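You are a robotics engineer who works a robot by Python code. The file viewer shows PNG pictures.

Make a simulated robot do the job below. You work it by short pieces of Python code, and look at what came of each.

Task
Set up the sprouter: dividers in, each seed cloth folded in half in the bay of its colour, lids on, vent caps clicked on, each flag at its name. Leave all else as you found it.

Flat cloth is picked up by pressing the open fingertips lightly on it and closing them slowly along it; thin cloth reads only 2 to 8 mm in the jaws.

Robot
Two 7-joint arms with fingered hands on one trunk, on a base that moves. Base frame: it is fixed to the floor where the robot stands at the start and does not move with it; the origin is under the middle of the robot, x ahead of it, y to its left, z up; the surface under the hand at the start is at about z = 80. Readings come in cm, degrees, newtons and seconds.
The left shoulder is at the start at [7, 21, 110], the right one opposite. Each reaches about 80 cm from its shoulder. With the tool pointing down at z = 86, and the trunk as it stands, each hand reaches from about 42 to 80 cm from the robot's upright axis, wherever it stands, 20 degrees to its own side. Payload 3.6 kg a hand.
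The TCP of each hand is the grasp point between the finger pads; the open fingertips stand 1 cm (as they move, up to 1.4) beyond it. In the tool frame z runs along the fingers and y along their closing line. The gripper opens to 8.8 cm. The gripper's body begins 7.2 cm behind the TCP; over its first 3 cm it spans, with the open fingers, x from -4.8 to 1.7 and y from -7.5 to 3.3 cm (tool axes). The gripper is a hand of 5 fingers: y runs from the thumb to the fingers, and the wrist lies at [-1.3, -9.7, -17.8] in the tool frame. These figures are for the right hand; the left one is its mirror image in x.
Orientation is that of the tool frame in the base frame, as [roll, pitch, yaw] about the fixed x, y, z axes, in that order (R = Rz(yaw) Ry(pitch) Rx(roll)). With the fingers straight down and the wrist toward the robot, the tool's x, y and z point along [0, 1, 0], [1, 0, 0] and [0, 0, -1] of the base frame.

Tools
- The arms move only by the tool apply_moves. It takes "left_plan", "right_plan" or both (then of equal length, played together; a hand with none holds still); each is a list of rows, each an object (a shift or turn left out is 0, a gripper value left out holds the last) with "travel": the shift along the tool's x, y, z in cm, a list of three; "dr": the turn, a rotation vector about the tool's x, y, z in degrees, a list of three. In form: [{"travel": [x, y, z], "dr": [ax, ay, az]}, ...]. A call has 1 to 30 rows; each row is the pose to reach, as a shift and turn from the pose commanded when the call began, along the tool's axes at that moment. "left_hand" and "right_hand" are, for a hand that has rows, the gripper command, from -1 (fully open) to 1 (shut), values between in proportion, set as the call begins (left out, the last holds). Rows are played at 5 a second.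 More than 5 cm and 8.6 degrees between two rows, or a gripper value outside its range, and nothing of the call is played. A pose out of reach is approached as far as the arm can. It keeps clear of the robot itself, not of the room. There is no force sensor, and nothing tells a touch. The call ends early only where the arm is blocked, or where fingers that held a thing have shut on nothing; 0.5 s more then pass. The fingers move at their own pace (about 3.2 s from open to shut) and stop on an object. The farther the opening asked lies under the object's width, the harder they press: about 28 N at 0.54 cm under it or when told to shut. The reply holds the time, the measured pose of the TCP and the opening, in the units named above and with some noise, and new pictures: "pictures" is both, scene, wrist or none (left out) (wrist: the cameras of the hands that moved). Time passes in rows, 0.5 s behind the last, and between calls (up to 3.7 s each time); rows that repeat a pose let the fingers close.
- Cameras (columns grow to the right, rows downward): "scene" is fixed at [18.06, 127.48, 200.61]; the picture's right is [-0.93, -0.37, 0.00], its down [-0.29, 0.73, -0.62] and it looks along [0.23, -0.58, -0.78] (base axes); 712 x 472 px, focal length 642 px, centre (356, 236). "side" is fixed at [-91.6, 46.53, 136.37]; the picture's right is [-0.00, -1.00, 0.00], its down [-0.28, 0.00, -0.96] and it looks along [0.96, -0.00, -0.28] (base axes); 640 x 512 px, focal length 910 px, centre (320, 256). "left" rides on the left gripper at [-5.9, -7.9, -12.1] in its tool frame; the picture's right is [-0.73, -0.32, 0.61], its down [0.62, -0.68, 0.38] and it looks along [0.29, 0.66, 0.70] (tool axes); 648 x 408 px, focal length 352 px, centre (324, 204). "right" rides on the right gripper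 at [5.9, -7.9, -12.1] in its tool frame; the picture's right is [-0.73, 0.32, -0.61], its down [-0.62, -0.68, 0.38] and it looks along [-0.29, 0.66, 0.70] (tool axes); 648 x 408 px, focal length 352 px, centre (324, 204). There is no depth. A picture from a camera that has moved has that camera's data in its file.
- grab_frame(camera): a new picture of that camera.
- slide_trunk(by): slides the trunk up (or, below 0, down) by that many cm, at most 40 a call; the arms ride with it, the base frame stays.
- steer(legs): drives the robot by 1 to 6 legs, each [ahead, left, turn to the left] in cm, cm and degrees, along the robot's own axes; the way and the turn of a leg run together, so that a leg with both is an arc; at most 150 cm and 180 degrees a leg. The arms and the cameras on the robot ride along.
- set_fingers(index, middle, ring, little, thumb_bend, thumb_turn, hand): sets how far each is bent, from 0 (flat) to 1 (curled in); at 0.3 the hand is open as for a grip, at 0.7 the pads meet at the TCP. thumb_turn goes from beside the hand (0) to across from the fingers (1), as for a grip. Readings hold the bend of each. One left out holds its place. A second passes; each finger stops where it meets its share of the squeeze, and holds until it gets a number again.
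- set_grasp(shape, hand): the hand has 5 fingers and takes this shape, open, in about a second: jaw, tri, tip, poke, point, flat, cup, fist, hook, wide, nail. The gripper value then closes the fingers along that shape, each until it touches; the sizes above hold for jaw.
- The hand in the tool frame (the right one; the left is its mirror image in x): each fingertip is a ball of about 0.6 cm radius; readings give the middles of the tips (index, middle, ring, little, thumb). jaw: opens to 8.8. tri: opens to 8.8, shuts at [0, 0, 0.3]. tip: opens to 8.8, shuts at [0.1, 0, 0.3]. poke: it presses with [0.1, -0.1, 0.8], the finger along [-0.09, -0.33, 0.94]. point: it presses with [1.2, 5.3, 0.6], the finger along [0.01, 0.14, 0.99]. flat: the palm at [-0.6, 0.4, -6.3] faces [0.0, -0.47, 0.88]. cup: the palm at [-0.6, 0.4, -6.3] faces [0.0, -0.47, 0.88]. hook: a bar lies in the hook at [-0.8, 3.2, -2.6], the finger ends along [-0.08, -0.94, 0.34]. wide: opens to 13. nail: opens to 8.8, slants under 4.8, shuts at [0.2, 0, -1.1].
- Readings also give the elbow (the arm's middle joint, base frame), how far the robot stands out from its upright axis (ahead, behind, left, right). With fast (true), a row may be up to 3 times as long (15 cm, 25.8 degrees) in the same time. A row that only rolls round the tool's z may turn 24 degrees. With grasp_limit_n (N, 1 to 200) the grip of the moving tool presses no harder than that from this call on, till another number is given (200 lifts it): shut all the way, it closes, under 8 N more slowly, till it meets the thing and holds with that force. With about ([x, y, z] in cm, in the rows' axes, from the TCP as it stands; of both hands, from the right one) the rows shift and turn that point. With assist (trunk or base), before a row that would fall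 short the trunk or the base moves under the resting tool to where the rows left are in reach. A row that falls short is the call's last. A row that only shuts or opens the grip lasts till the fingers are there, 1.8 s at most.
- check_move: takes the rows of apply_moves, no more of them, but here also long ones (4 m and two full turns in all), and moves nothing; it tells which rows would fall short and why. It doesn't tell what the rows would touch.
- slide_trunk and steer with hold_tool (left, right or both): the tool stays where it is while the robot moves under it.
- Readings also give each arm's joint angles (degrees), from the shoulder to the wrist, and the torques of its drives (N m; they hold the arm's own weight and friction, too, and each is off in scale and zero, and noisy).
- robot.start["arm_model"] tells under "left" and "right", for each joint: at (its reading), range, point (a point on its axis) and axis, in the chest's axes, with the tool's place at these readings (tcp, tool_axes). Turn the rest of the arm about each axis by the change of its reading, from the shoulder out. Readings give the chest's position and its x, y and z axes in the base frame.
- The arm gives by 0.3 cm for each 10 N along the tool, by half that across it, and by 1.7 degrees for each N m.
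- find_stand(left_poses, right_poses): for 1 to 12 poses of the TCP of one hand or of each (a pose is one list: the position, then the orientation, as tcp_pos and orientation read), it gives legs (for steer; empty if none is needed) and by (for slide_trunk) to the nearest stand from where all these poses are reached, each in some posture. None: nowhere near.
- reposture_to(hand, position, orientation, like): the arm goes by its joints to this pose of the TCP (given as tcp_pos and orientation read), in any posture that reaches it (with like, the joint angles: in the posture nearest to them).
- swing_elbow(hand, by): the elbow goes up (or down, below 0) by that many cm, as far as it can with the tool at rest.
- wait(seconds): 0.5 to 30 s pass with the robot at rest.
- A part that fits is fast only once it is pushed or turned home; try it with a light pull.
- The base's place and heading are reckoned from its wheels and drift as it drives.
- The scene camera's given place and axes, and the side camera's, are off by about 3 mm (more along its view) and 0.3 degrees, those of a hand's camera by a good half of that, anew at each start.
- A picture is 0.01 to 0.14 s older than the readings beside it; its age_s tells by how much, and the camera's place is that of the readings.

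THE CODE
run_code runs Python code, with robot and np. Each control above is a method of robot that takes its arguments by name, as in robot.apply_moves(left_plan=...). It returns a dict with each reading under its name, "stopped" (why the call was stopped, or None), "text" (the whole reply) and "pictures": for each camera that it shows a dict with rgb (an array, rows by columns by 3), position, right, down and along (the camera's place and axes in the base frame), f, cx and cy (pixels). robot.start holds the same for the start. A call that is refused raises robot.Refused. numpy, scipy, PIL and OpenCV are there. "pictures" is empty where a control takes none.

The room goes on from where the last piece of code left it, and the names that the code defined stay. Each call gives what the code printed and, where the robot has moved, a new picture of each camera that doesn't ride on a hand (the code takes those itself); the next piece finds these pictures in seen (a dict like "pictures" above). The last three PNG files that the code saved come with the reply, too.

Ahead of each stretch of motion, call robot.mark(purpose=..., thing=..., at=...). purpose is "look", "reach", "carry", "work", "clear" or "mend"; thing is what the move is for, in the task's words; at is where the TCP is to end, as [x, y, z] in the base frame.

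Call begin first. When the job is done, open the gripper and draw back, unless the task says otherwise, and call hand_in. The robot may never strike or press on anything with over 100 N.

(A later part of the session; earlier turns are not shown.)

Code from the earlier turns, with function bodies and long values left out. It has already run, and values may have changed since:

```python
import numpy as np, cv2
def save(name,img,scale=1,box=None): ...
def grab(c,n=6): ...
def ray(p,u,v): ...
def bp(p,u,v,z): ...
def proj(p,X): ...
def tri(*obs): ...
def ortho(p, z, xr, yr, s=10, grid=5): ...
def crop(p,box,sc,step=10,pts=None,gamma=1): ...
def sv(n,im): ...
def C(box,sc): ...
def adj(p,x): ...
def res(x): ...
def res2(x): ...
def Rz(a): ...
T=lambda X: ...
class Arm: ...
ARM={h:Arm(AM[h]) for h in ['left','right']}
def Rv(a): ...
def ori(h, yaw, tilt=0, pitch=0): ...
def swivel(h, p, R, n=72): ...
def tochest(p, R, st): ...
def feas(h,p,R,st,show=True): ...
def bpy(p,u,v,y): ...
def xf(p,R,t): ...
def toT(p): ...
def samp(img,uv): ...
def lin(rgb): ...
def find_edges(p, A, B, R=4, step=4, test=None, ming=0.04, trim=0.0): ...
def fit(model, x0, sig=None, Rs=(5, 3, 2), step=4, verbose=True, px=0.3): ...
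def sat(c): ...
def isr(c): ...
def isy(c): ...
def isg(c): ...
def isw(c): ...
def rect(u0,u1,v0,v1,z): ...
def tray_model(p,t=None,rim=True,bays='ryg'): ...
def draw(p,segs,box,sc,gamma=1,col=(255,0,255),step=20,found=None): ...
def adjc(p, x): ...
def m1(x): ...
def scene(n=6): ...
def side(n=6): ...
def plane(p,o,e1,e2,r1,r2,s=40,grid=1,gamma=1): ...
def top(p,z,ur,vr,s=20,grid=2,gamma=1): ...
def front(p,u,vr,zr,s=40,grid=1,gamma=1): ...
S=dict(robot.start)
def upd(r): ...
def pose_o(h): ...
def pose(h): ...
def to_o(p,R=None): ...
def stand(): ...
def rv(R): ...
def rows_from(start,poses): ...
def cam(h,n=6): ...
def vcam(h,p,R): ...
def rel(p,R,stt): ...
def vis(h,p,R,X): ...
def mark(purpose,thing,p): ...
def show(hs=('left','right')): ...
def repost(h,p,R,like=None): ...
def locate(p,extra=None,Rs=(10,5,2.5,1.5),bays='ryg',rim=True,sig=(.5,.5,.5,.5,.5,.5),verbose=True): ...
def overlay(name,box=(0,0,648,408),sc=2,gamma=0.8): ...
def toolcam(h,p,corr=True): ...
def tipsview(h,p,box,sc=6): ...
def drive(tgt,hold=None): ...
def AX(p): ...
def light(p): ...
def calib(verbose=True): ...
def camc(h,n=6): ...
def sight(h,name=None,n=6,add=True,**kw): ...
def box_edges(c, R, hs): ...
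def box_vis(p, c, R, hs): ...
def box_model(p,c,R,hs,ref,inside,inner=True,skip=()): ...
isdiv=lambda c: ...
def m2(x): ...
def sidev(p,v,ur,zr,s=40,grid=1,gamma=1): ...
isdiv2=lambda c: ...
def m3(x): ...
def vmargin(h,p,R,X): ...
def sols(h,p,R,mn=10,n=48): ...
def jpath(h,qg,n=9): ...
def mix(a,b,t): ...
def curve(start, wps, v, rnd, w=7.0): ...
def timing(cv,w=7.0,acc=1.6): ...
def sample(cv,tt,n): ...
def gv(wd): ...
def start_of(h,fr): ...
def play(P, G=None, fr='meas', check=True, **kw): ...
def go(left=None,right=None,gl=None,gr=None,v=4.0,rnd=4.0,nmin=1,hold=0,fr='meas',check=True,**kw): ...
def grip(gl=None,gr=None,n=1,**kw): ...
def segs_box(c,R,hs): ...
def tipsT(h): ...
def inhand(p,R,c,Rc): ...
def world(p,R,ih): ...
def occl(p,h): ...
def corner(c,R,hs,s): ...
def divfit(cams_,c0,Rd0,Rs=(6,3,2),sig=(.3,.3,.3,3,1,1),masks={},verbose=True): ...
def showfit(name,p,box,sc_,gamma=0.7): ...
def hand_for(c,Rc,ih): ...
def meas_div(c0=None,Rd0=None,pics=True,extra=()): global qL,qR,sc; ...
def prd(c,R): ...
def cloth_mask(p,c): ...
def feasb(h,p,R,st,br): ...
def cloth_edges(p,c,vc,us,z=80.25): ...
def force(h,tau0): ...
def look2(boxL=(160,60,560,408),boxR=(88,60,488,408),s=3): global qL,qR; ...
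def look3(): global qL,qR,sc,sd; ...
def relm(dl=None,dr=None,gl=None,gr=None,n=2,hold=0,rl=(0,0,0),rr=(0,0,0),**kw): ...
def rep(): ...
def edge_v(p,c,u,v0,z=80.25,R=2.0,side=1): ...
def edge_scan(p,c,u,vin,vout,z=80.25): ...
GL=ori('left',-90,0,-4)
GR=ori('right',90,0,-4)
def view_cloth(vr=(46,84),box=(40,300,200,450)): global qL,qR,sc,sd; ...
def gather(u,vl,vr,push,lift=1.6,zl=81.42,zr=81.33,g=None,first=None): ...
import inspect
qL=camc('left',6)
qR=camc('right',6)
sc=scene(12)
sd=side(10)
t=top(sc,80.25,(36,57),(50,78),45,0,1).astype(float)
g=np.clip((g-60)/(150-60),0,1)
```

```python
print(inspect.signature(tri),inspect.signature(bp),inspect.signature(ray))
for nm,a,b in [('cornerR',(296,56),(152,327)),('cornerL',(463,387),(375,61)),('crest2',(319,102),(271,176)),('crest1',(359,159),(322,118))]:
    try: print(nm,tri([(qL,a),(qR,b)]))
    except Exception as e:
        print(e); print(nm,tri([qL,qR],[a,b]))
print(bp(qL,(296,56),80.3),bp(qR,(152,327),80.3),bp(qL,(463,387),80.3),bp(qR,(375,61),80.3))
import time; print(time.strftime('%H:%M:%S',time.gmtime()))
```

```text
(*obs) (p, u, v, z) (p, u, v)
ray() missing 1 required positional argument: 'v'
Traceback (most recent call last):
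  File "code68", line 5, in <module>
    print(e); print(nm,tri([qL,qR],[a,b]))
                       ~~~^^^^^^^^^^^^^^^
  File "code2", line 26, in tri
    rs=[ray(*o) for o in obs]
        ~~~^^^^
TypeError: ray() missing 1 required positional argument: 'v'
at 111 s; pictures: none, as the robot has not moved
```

```python
for nm,a,b in [('cornerR',(296,56),(152,327)),('cornerL',(463,387),(375,61)),('crest2',(319,102),(271,176)),('crest1',(359,159),(322,118))]:
    print(nm,tri((qL,*a),(qR,*b)))
print(bp(qL,296,56,80.3),bp(qR,152,327,80.3),bp(qL,463,387,80.3),bp(qR,375,61,80.3))
sv('a.png',np.hstack([crop(qL,(280,40,420,260),5,20,gamma=0.8),crop(qR,(240,40,400,260),5,20,gamma=0.7)]))
sv('b.png',crop(sd,(55,335,185,435),11,10,gamma=0.7))
```

```text
cornerR (array([29.47004352, 54.34894546, 80.18421567]), [0.05548881148810234, 0.05548881148810215])
cornerL (array([31.23488246, 76.70882731, 80.2278973 ]), [0.04980629744310546, 0.0498062974431062])
crest2 (array([29.66284258, 61.52189959, 81.40810818]), [0.08644017772288536, 0.08644017772288404])
crest1 (array([29.85715023, 66.65067863, 81.34157776]), [0.17578541525885674, 0.17578541525886282])
[29.50815341 54.5318417  80.3       ] [29.39789464 54.32878458 80.3       ] [31.26624249 76.71404526 80.3       ] [31.16372215 76.55265735 80.3       ]
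at 111 s; pictures: a.png, b.png
```

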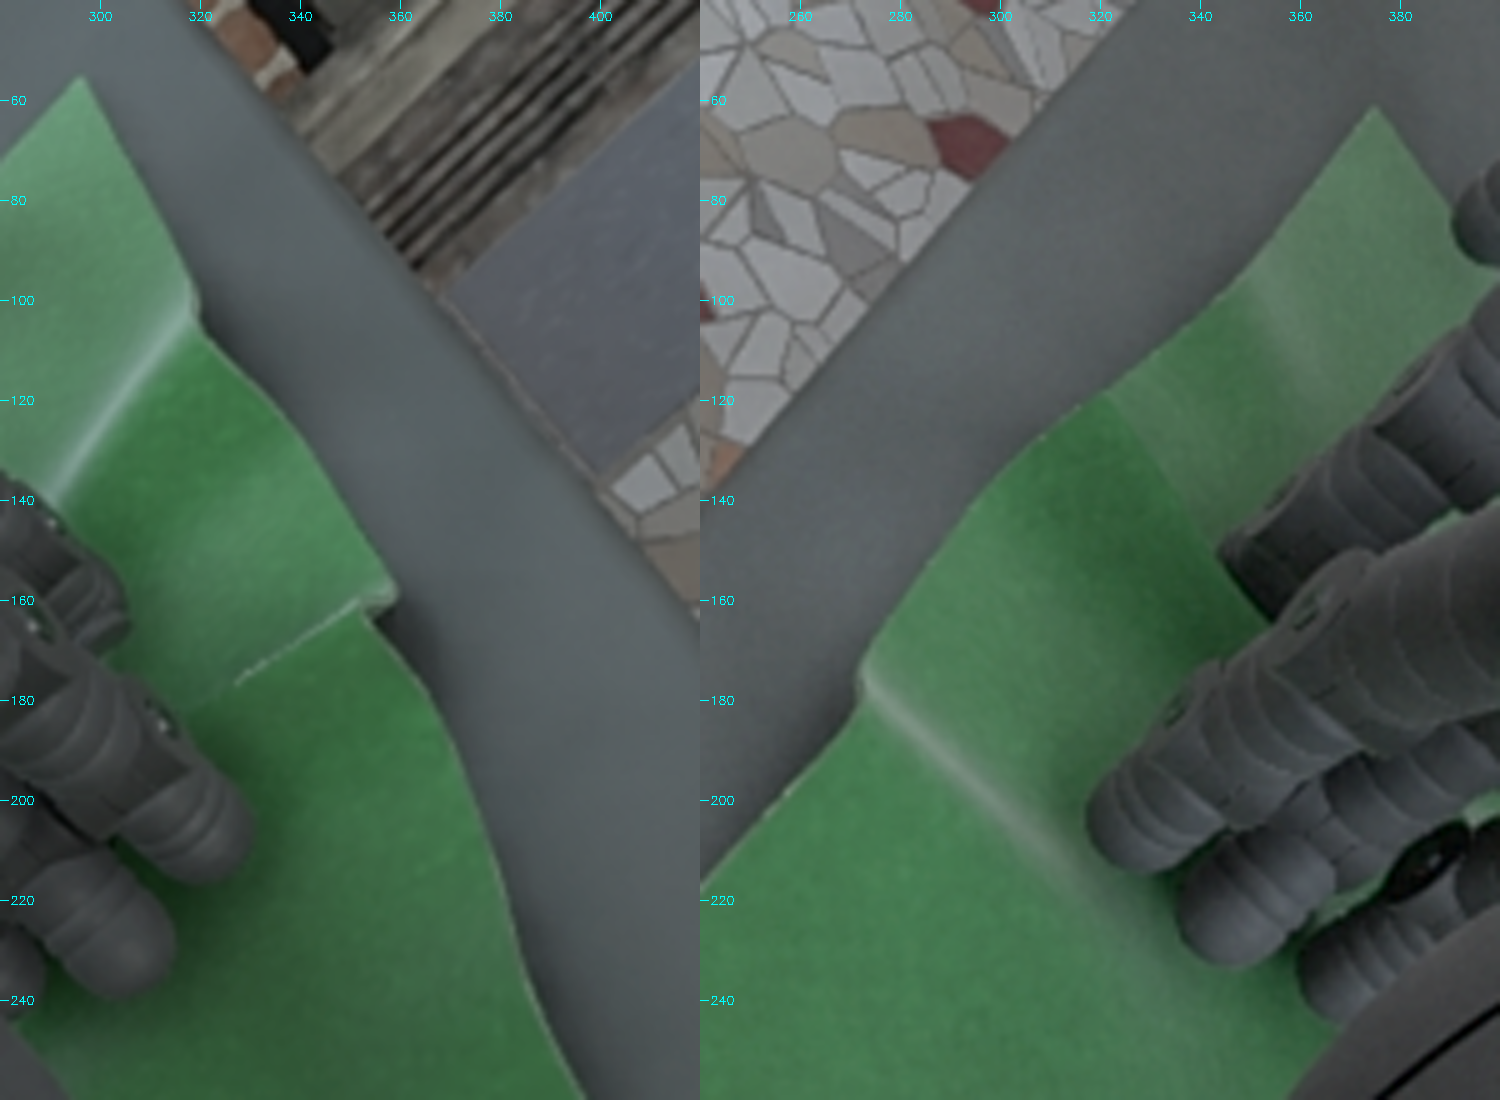

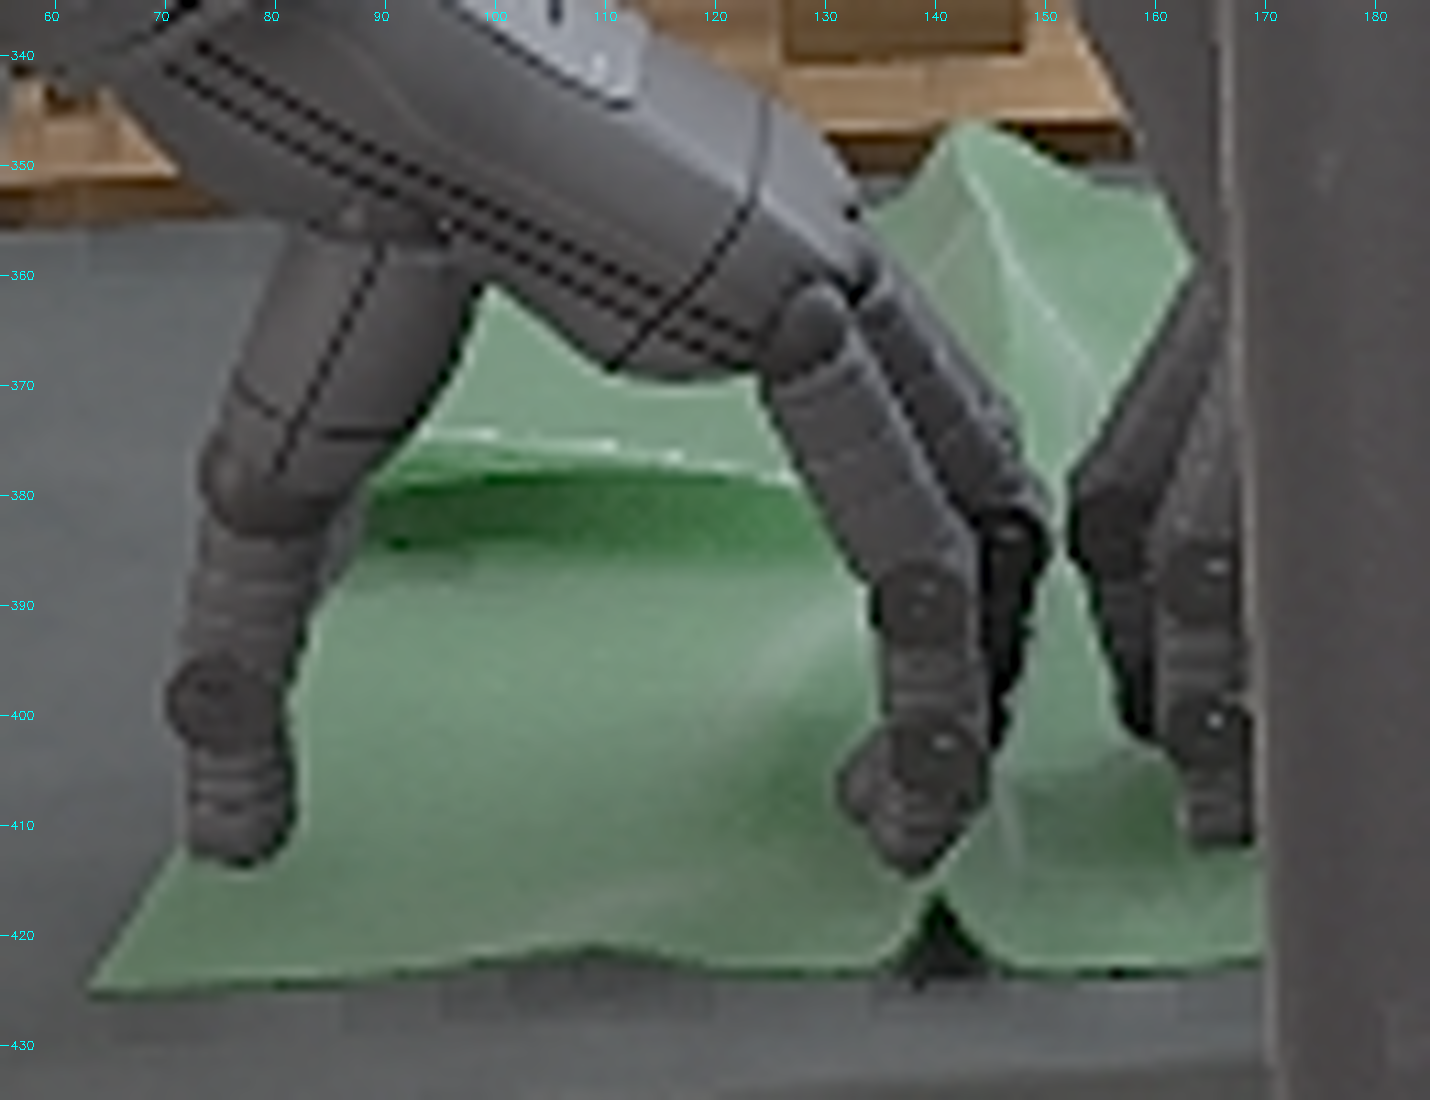

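```python
def plan(left=None,right=None,v=4.0,rnd=4.0,nmin=1,hold=0,fr='meas'):
    W={h:w for h,w in (('left',left),('right',right)) if w is not None}
    CV={h:curve(start_of(h,fr),W[h],v,rnd) for h in W}; TT={h:timing(CV[h]) for h in W}
    n=max(nmin,int(np.ceil(max(t[-1] for t in TT.values()))))
    P={h:sample(CV[h],TT[h],n) for h in W}
    for h in P: P[h]+= [P[h][-1]]*hold
    return P
def cloud(h,p,R,tips=None):
    m=np.array([1 if h=='right' else -1,1,1.]); tips=np.array(S[h+'_fingertips'] if tips is None else tips)*m
    L=[]
    def seg(a,b,r,n=4): L.extend([np.r_[np.array(a)+(np.array(b)-np.array(a))*t,r] for t in np.linspace(0,1,n)])
    for t in tips[:4]:
        pip=np.array([t[0],min(t[1]+2.4,5.4),-4.0]); seg(t,pip,0.7); seg(pip,(t[0],1.6,-7.6),0.8); seg((t[0],1.6,-7.6),(t[0]*0.8-0.3,-6,-13),1.5)
    t=tips[4]; mp=np.array([0,min(t[1]-0.3,-3.3),-4.2]); seg(t,mp,0.8); seg(mp,(0,-3,-8.5),1.3)
    seg((-1.3,-6.5,-13.8),(-1.3,-9.7,-17.8),4,3); seg((5.9,-7.9,-12.1),(4,-9,-15),2.5,2)
    L=np.array(L); return np.c_[p+(L[:,:3]*m)@R.T,L[:,3]]
def hh(P):
    o=[]
    n=len(next(iter(P.values())))
    for i in range(n):
        a=cloud('left',*(P['left'][i] if 'left' in P else pose('left'))); b=cloud('right',*(P['right'][i] if 'right' in P else pose('right')))
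        o.append((np.linalg.norm(a[:,None,:3]-b[None,:,:3],axis=2)-a[:,None,3]-b[None,:,3]).min())
    return np.round(o,1)
PL=ori('left',-90,0,-1); PR=ori('right',90,0,0)
pl_,Rl_=pose('left'); pr_,Rr_=pose('right')
P=plan(left=[(pl_+[0,0.3,2.2],Rl_,1.5),(np.array([42,70,84.2]),PL),(np.array([50.3,65.8,83.8]),PL)],
       right=[(pr_+[0,-0.3,2.2],Rr_,1.0),(np.array([33.6,59.5,84.2]),PR,0.5),(np.array([34.2,65.8,83.8]),PR,2.2)],v=3.5,rnd=1.5)
print(hh(P)); print([np.round(p[0],1).tolist() for p in P['left']]); print([np.round(p[0],1).tolist() for p in P['right']])
if hh(P)[1:].min()>0.3:
    mark('reach','green seed cloth',(50.3,65.8,81.4))
    play(P); show(); rep(); view_cloth()
```

```text
[-0.7 -0.5 -0.9  1.9  4.6  6.   6.6  6.1]
[[33.3, 71.1, 82.6], [34.8, 71.0, 83.7], [37.9, 70.6, 83.9], [41.1, 70.1, 84.1], [44.1, 69.0, 84.1], [46.9, 67.5, 84.0], [49.2, 66.4, 83.9], [50.3, 65.8, 83.8]]
[[33.4, 58.9, 82.2], [33.4, 58.8, 83.1], [33.4, 59.0, 83.8], [33.6, 59.4, 84.1], [33.7, 60.9, 84.1], [33.9, 62.8, 84.0], [34.1, 64.7, 83.9], [34.2, 65.8, 83.8]]
at 111 s; pictures: none, as the robot has not moved
```

```python
P=plan(left=[(pl_+[0,1.0,2.2],Rl_,1.5),(np.array([42,71,84.2]),PL),(np.array([50.3,65.8,83.8]),PL)],
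       right=[(pr_+[0,-0.7,2.2],Rr_,1.0),(np.array([33.6,58.8,84.2]),PR,0.5),(np.array([34.2,65.8,83.8]),PR,2.2)],v=3.5,rnd=1.5)
print(hh(P))
mark('reach','green seed cloth',(50.3,65.8,81.4))
play(P); show(); rep(); view_cloth()
```

```text
[-0.2  0.5  0.3  2.1  4.7  6.1  6.8  6.1]
t 112.8 stopped None stand [ -6.05  52.27  -0.27 120.31]
left [50.22 65.59 83.47] y [-0.007 -1.    -0.025] z [-0.007  0.025 -1.   ] w 6.77 q [67.9, 33.9, -86.7, 65.4, -68.0, 58.6, 108.2] elb [ 27.  88. 110.]
right [34.17 65.83 83.69] y [-0.004  1.    -0.002] z [-0.007 -0.002 -1.   ] w 6.77 q [81.8, 6.0, -115.2, 90.1, 84.3, -27.4, -4.8] elb [ 31.  30. 115.]
t 112.8
left [50.22 65.59 83.47] w 6.77 F [-0.8  1.1 -2.1] tips [[49.68, 61.57, 83.11], [51.08, 61.48, 83.12], [50.27, 69.84, 83.37]]
right [34.17 65.83 83.69] w 6.77 F [-0.5 -3.4  3.9] tips [[33.68, 69.94, 83.32], [35.05, 69.95, 83.35], [34.15, 61.62, 83.44]]
at 113 s; pictures: scene, side, b.png, a.png
```

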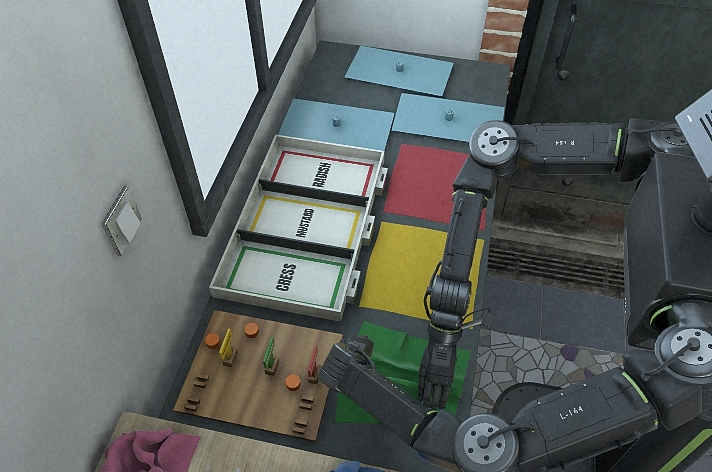

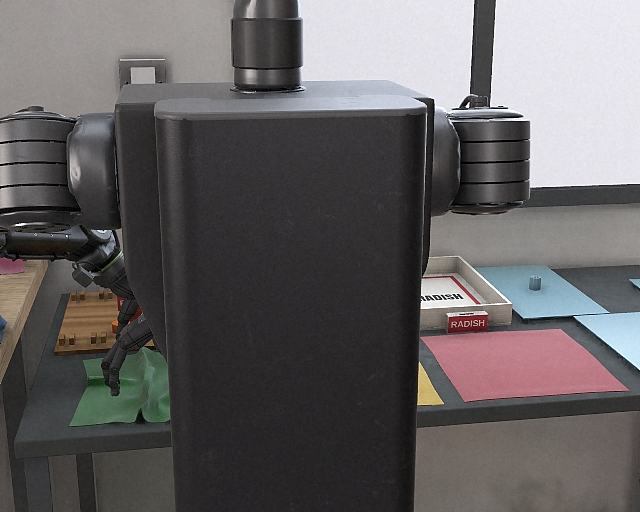

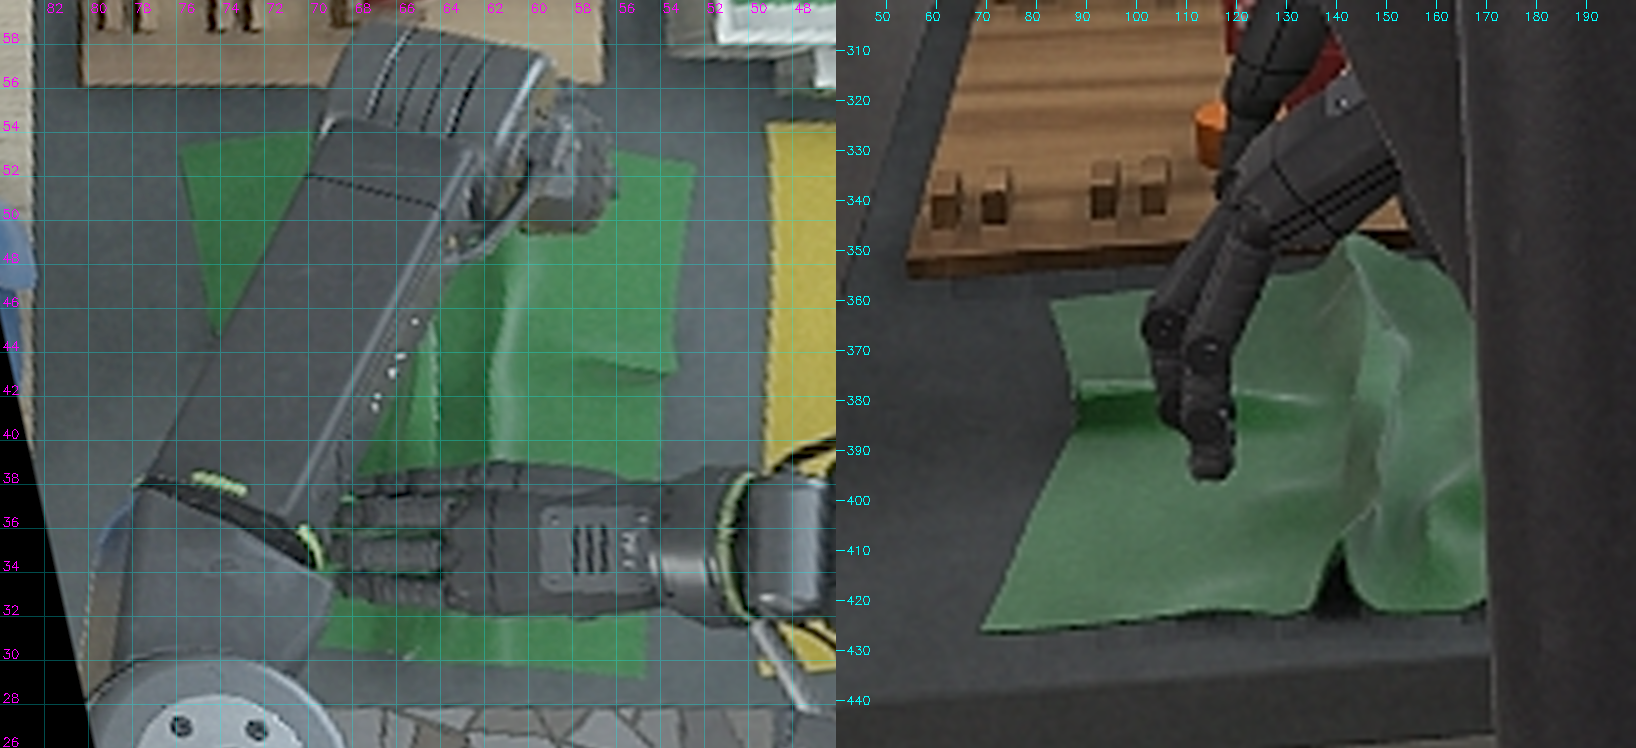

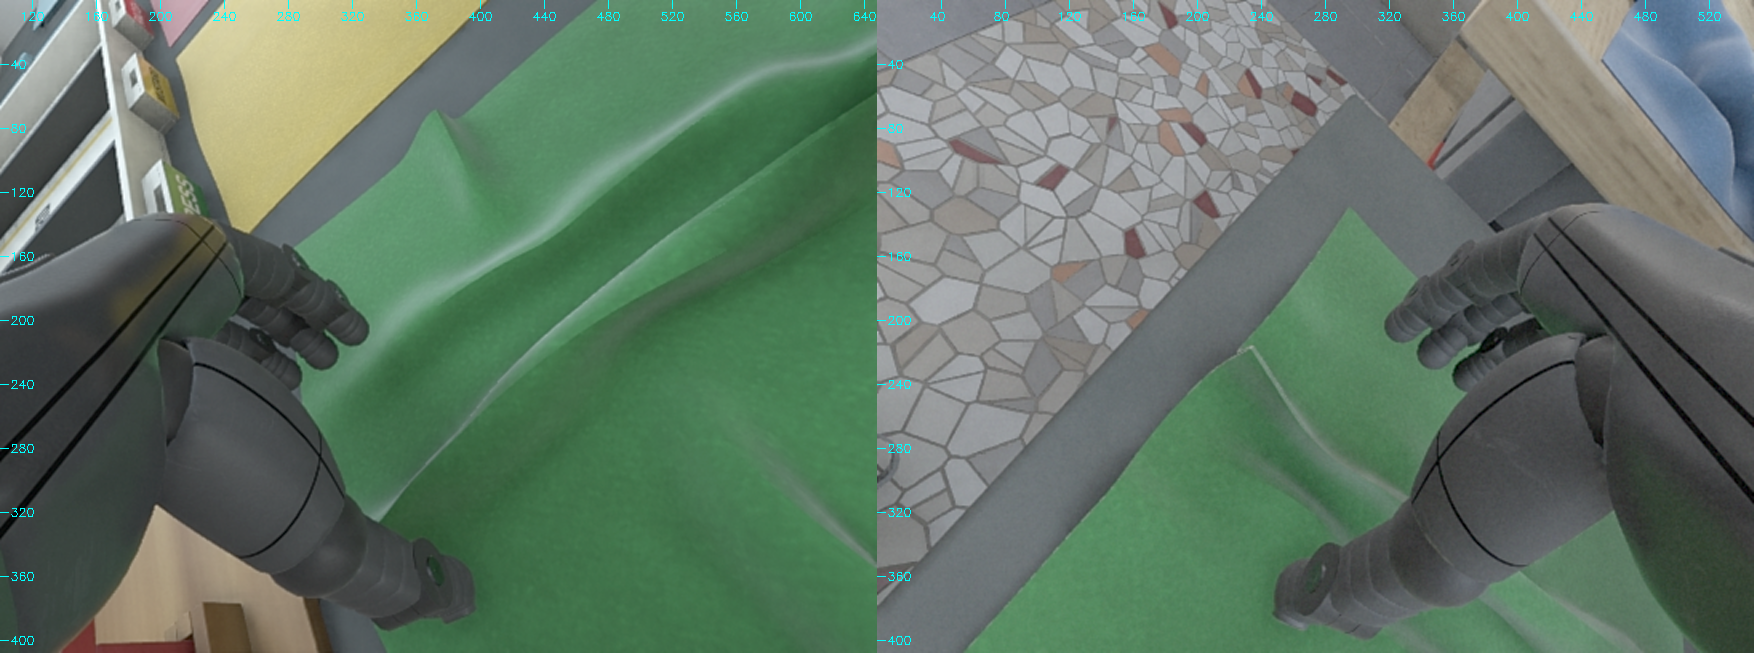

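```python
for uv in [(335,323),(380,275),(420,230),(480,180),(560,118)]: print(np.round(bp(qL,*uv,81.6),1),end=' ')
print()
for uv in [(345,205),(430,155),(480,108)]: print(np.round(bp(qL,*uv,80.9),1),end=' ')
print()
for uv in [(235,217),(265,262),(300,292),(333,311)]: print(np.round(bp(qR,*uv,81.6),1),end=' ')
print(np.round(bp(qR,296,130,80.2),1))
TAU={h:np.array(S[h+'_joint torques']) for h in ARM}
TIPLOG=[]
def tl(h): TIPLOG.append((h,S[h+'_grip_width'],np.array(S[h+'_fingertips']))); print(h,S[h+'_grip_width'],np.array(S[h+'_fingertips'])[[0,1,2,4]].tolist())
PL=ori('left',-90,0,-1.4)
mark('reach','green seed cloth',(50.3,66.2,81.25))
go(left=[(np.array([50.3,66.2,82.0]),PL),(np.array([50.3,66.2,81.25]),PL,0.5)],v=1.5,rnd=0.3); rep(); tl('left')
mark('work','green seed cloth',(50.3,66.2,81.25))
grip(gl=gv(4.0),n=5); rep(); tl('left'); view_cloth()
```

```text
[52.2 66.5 81.6] [49.1 65.9 81.6] [46.4 65.2 81.6] [43.1 65.  81.6] [39.3 65.  81.6] 
[49.1 60.7 80.9] [43.9 61.8 80.9] [40.7 61.5 80.9] 
[30.5 67.  81.6] [32.7 66.1 81.6] [35.  65.9 81.6] [37.  66.2 81.6] [30.7 76.  80.2]
t 113.8
left [50.37 66.19 81.3 ] w 6.77 F [ 0.4 -0.5  1.9] tips [[49.87, 62.16, 80.93], [51.27, 62.09, 80.96], [50.38, 70.43, 81.21]]
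right [34.21 65.87 83.71] w 6.77 F [-0.1  1.5 -1.1] tips [[33.72, 69.98, 83.35], [35.08, 69.98, 83.38], [34.19, 61.66, 83.45]]
left 6.77 [[-0.51, 4.03, 0.27], [0.89, 4.11, 0.24], [2.31, 4.14, -0.02], [0.02, -4.24, 0.2]]
t 116.0
left [50.35 66.19 81.25] w 3.92 F [-0.5  0.1  2.4] tips [[49.86, 63.7, 80.89], [51.38, 63.71, 80.87], [50.34, 68.93, 81.01]]
right [34.18 65.87 83.71] w 6.77 F [ 0.   1.1 -0.1] tips [[33.69, 69.98, 83.35], [35.05, 69.99, 83.38], [34.16, 61.66, 83.45]]
left 3.92 [[-0.5, 2.5, 0.3], [1.02, 2.49, 0.32], [2.25, 2.61, -0.01], [-0.01, -2.73, 0.31]]
at 116 s; pictures: scene, side, b.png, a.png
```

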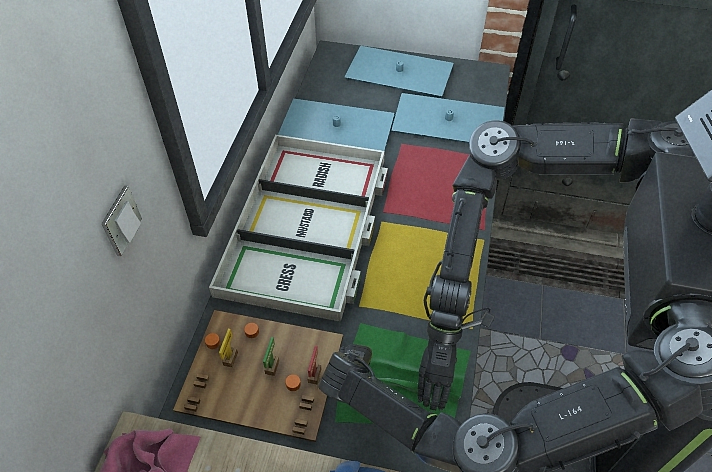

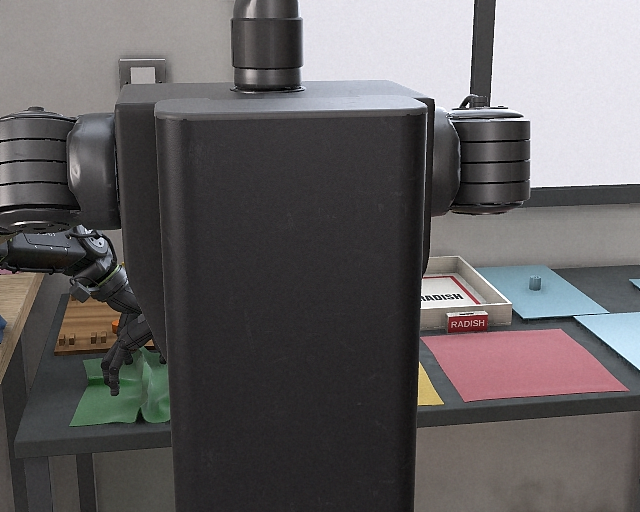

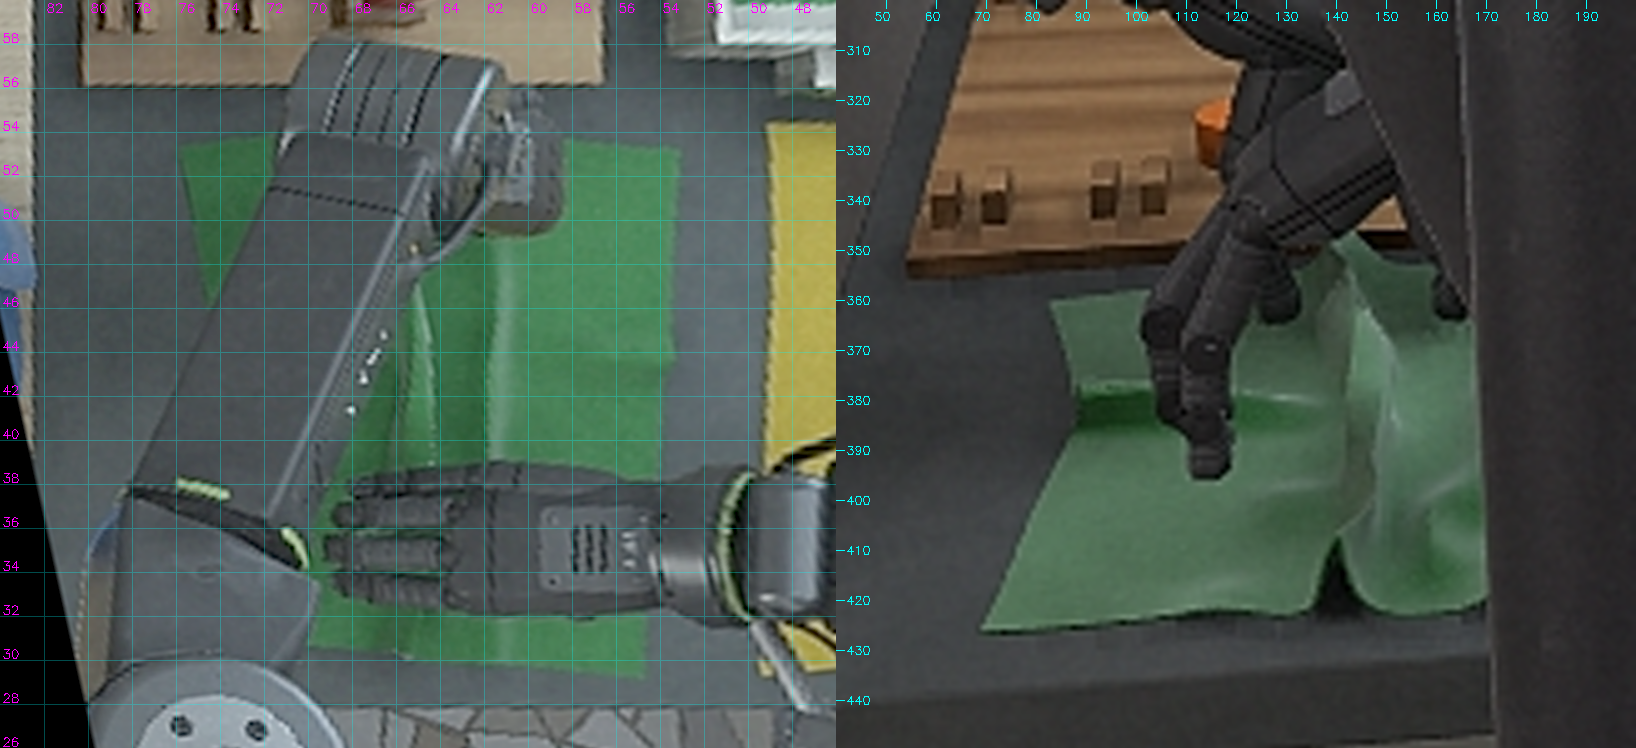

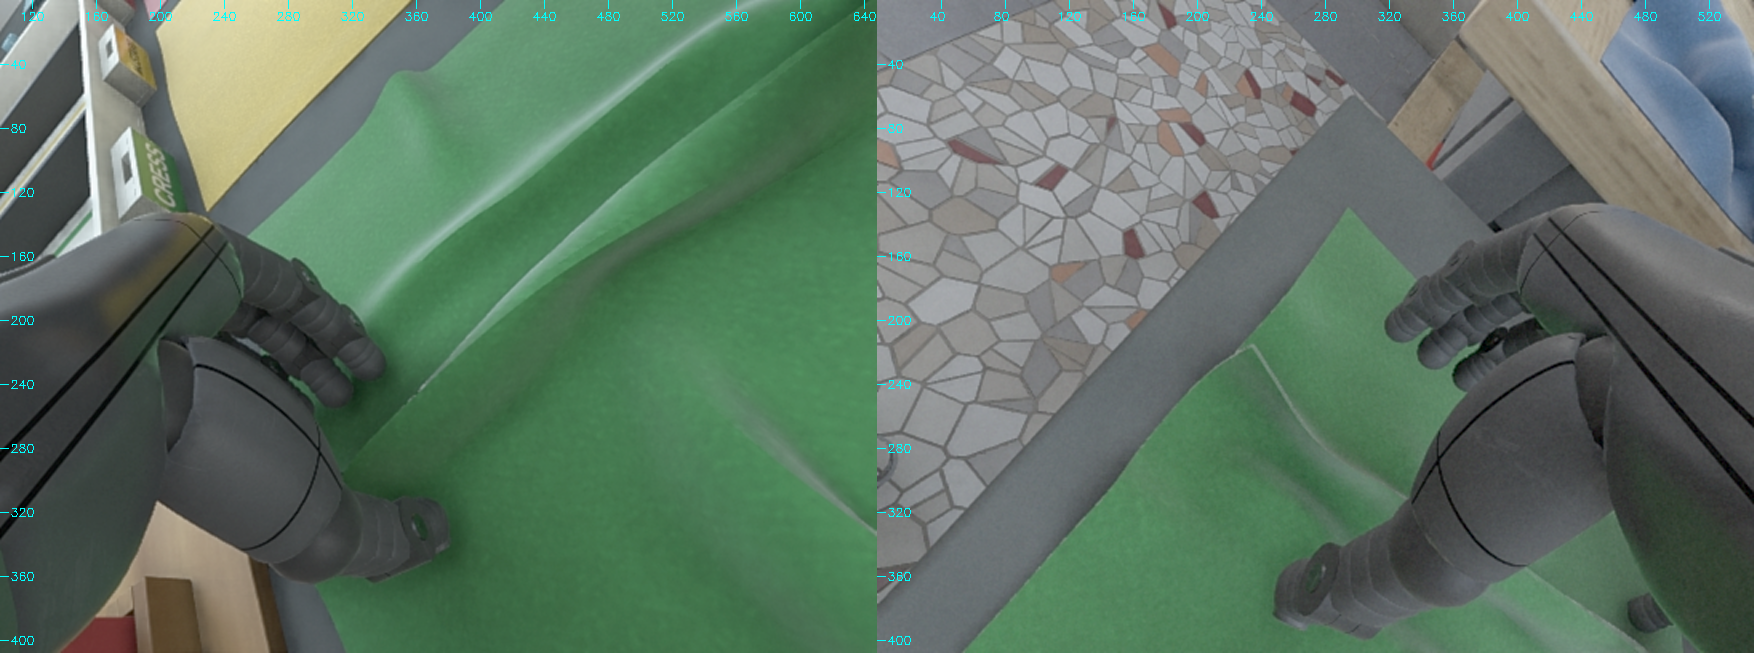

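```python
grip(gl=1,n=8); rep(); tl('left'); print(S['left_bend']); view_cloth()
sv('c.png',crop(qL,(240,140,480,360),5,20,gamma=0.6))
```

```text
t 119.8
left [50.4  66.27 81.28] w 0.0 F [0.8 1.3 3.4] tips [[49.79, 65.34, 80.97], [51.33, 66.42, 80.98], [50.24, 66.55, 81.01]]
right [34.19 65.88 83.71] w 6.77 F [ 0.9  1.3 -1. ] tips [[33.7, 69.99, 83.34], [35.06, 69.99, 83.37], [34.17, 61.67, 83.46]]
left 0.0 [[-0.61, 0.94, 0.28], [0.93, -0.14, 0.31], [2.29, -0.18, -0.06], [-0.16, -0.27, 0.28]]
[0.68, 0.72, 0.72, 0.72, 0.7, 1.0]
at 120 s; pictures: scene, side, b.png, a.png, c.png
```

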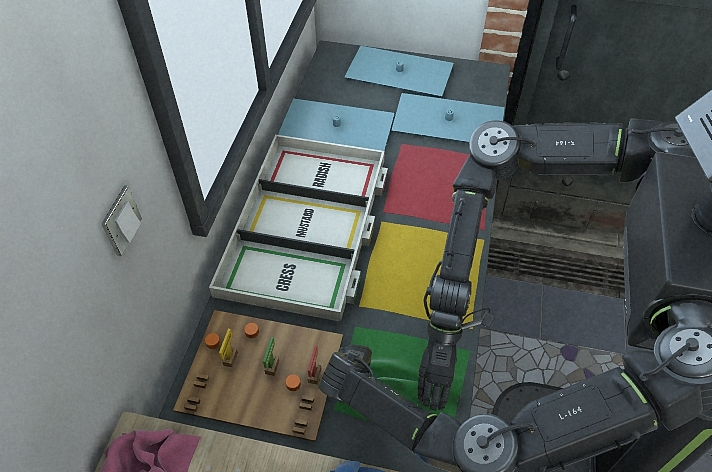

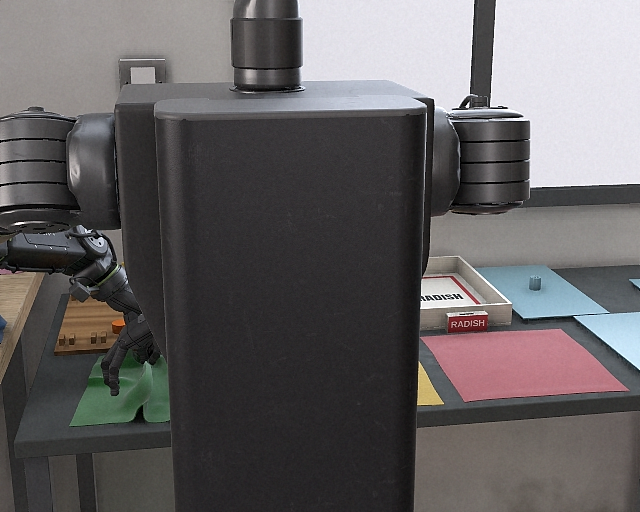

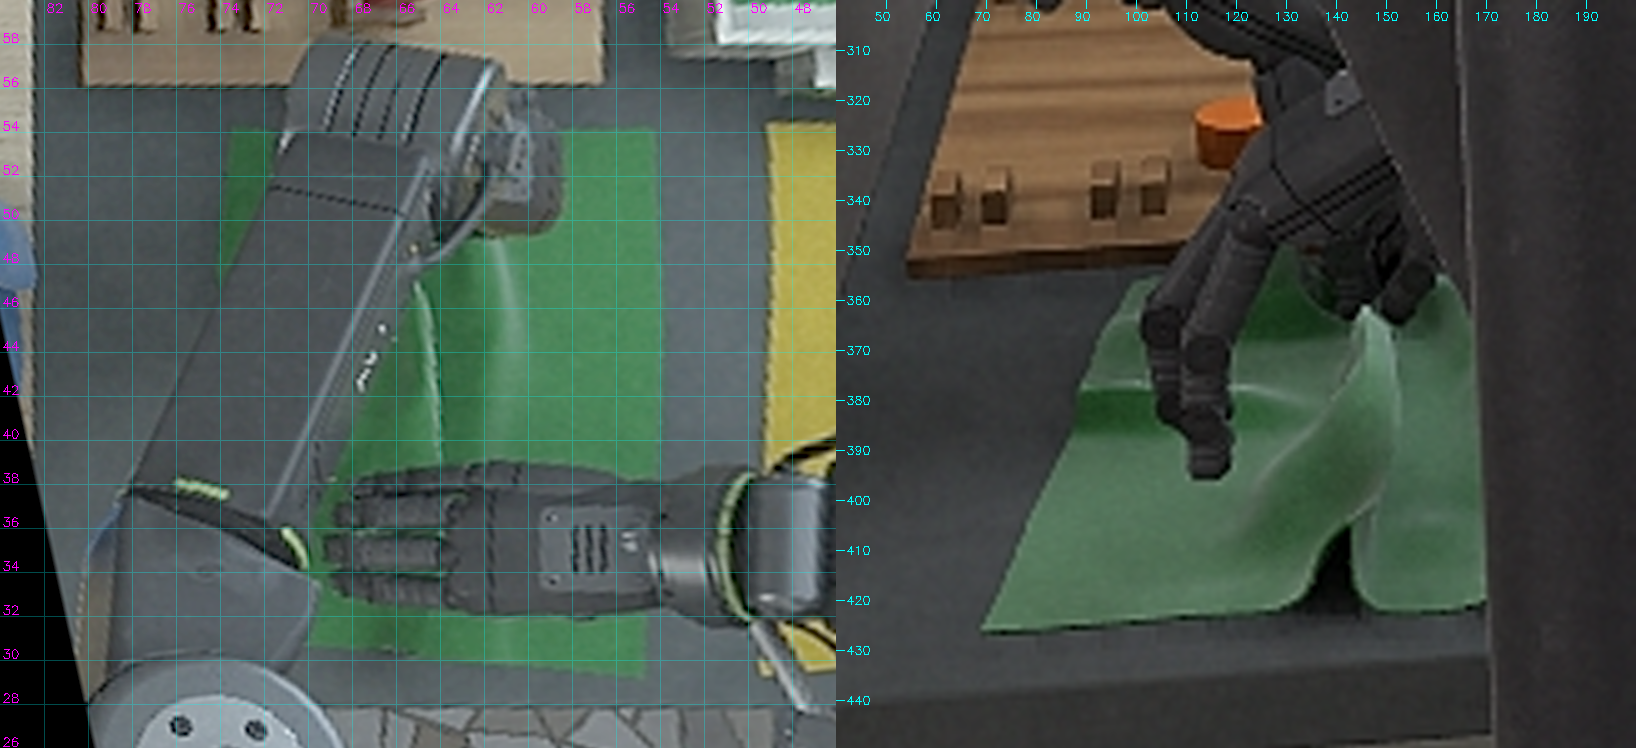

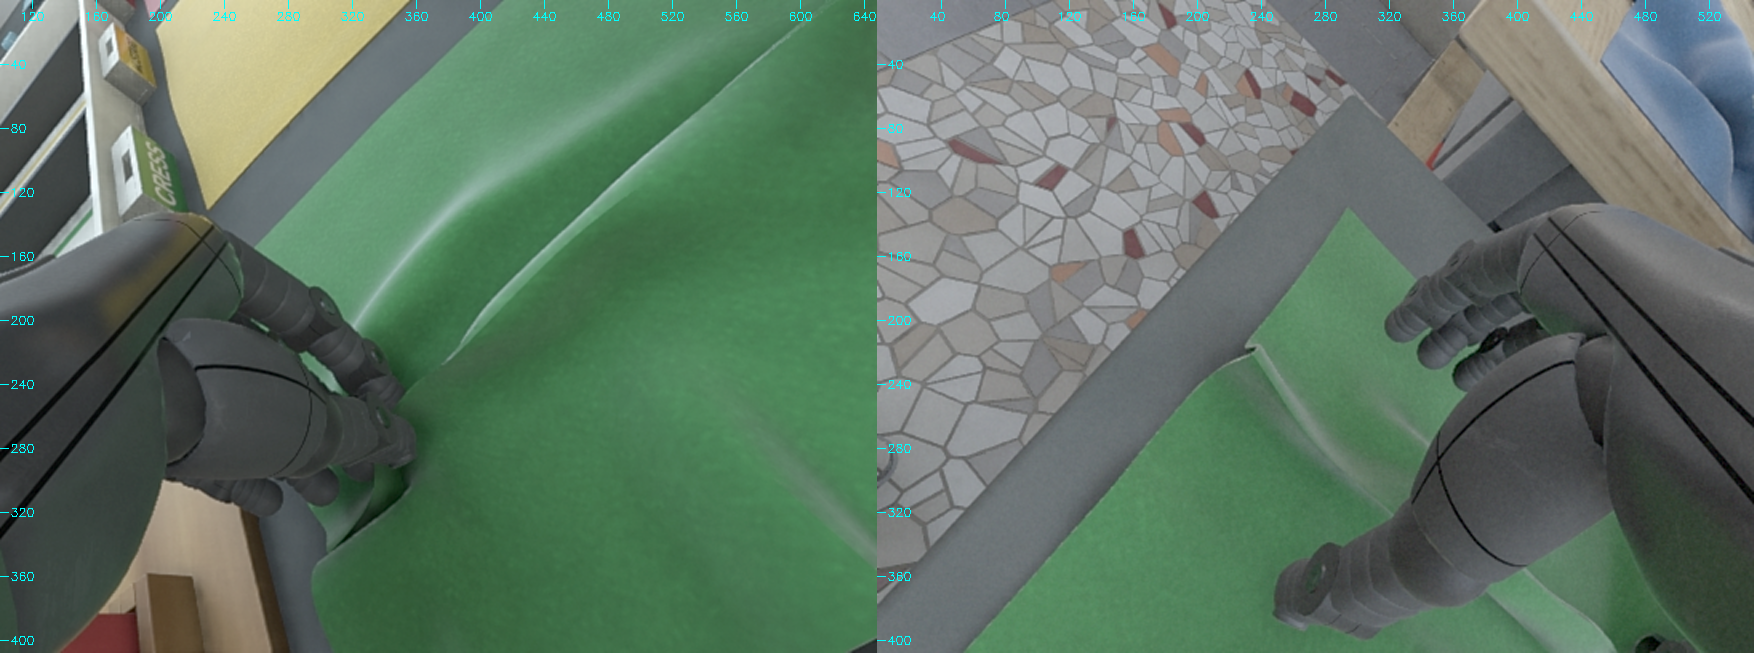

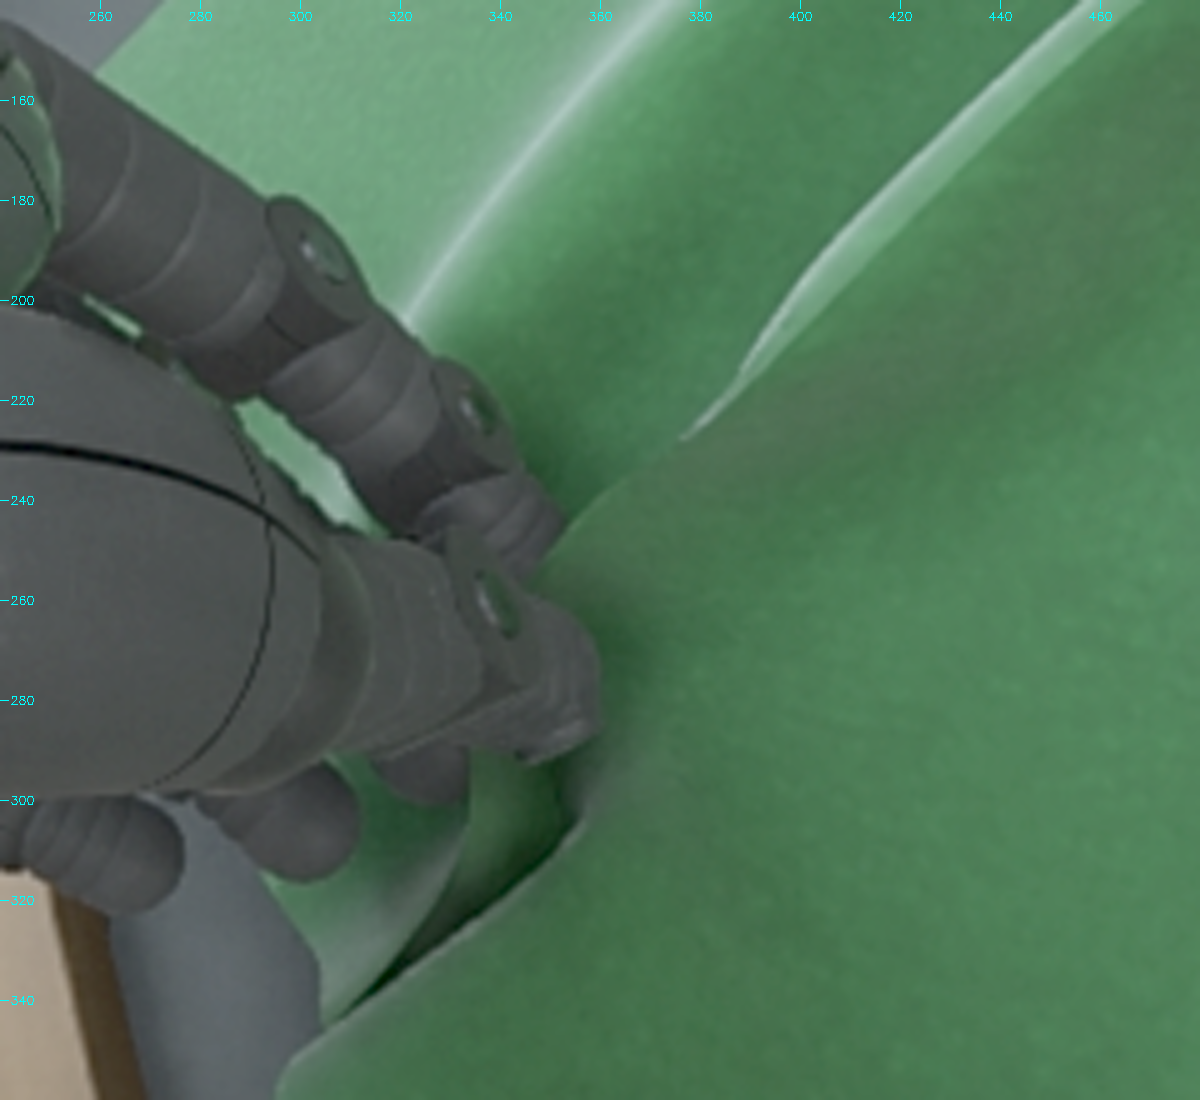

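```python
mark('carry','green seed cloth',(50.4,66.3,83.8))
relm(dl=(0,0,2.5),n=4); rep(); tl('left'); view_cloth()
sv('c.png',crop(qL,(240,140,480,360),5,20,gamma=0.6))
```

```text
t 121.1
left [50.36 66.24 83.67] w 0.0 F [ 0.5 -1.1 -1. ] tips [[49.81, 65.27, 83.2], [51.27, 66.48, 83.38], [50.08, 66.21, 83.31]]
right [34.2  65.87 83.71] w 6.77 F [ 0.8  1.4 -1.6] tips [[33.71, 69.98, 83.35], [35.07, 69.98, 83.38], [34.18, 61.66, 83.45]]
left 0.0 [[-0.56, 0.98, 0.44], [0.91, -0.23, 0.3], [2.29, -0.18, -0.06], [-0.28, 0.04, 0.36]]
at 121 s; pictures: scene, side, b.png, a.png, c.png
```

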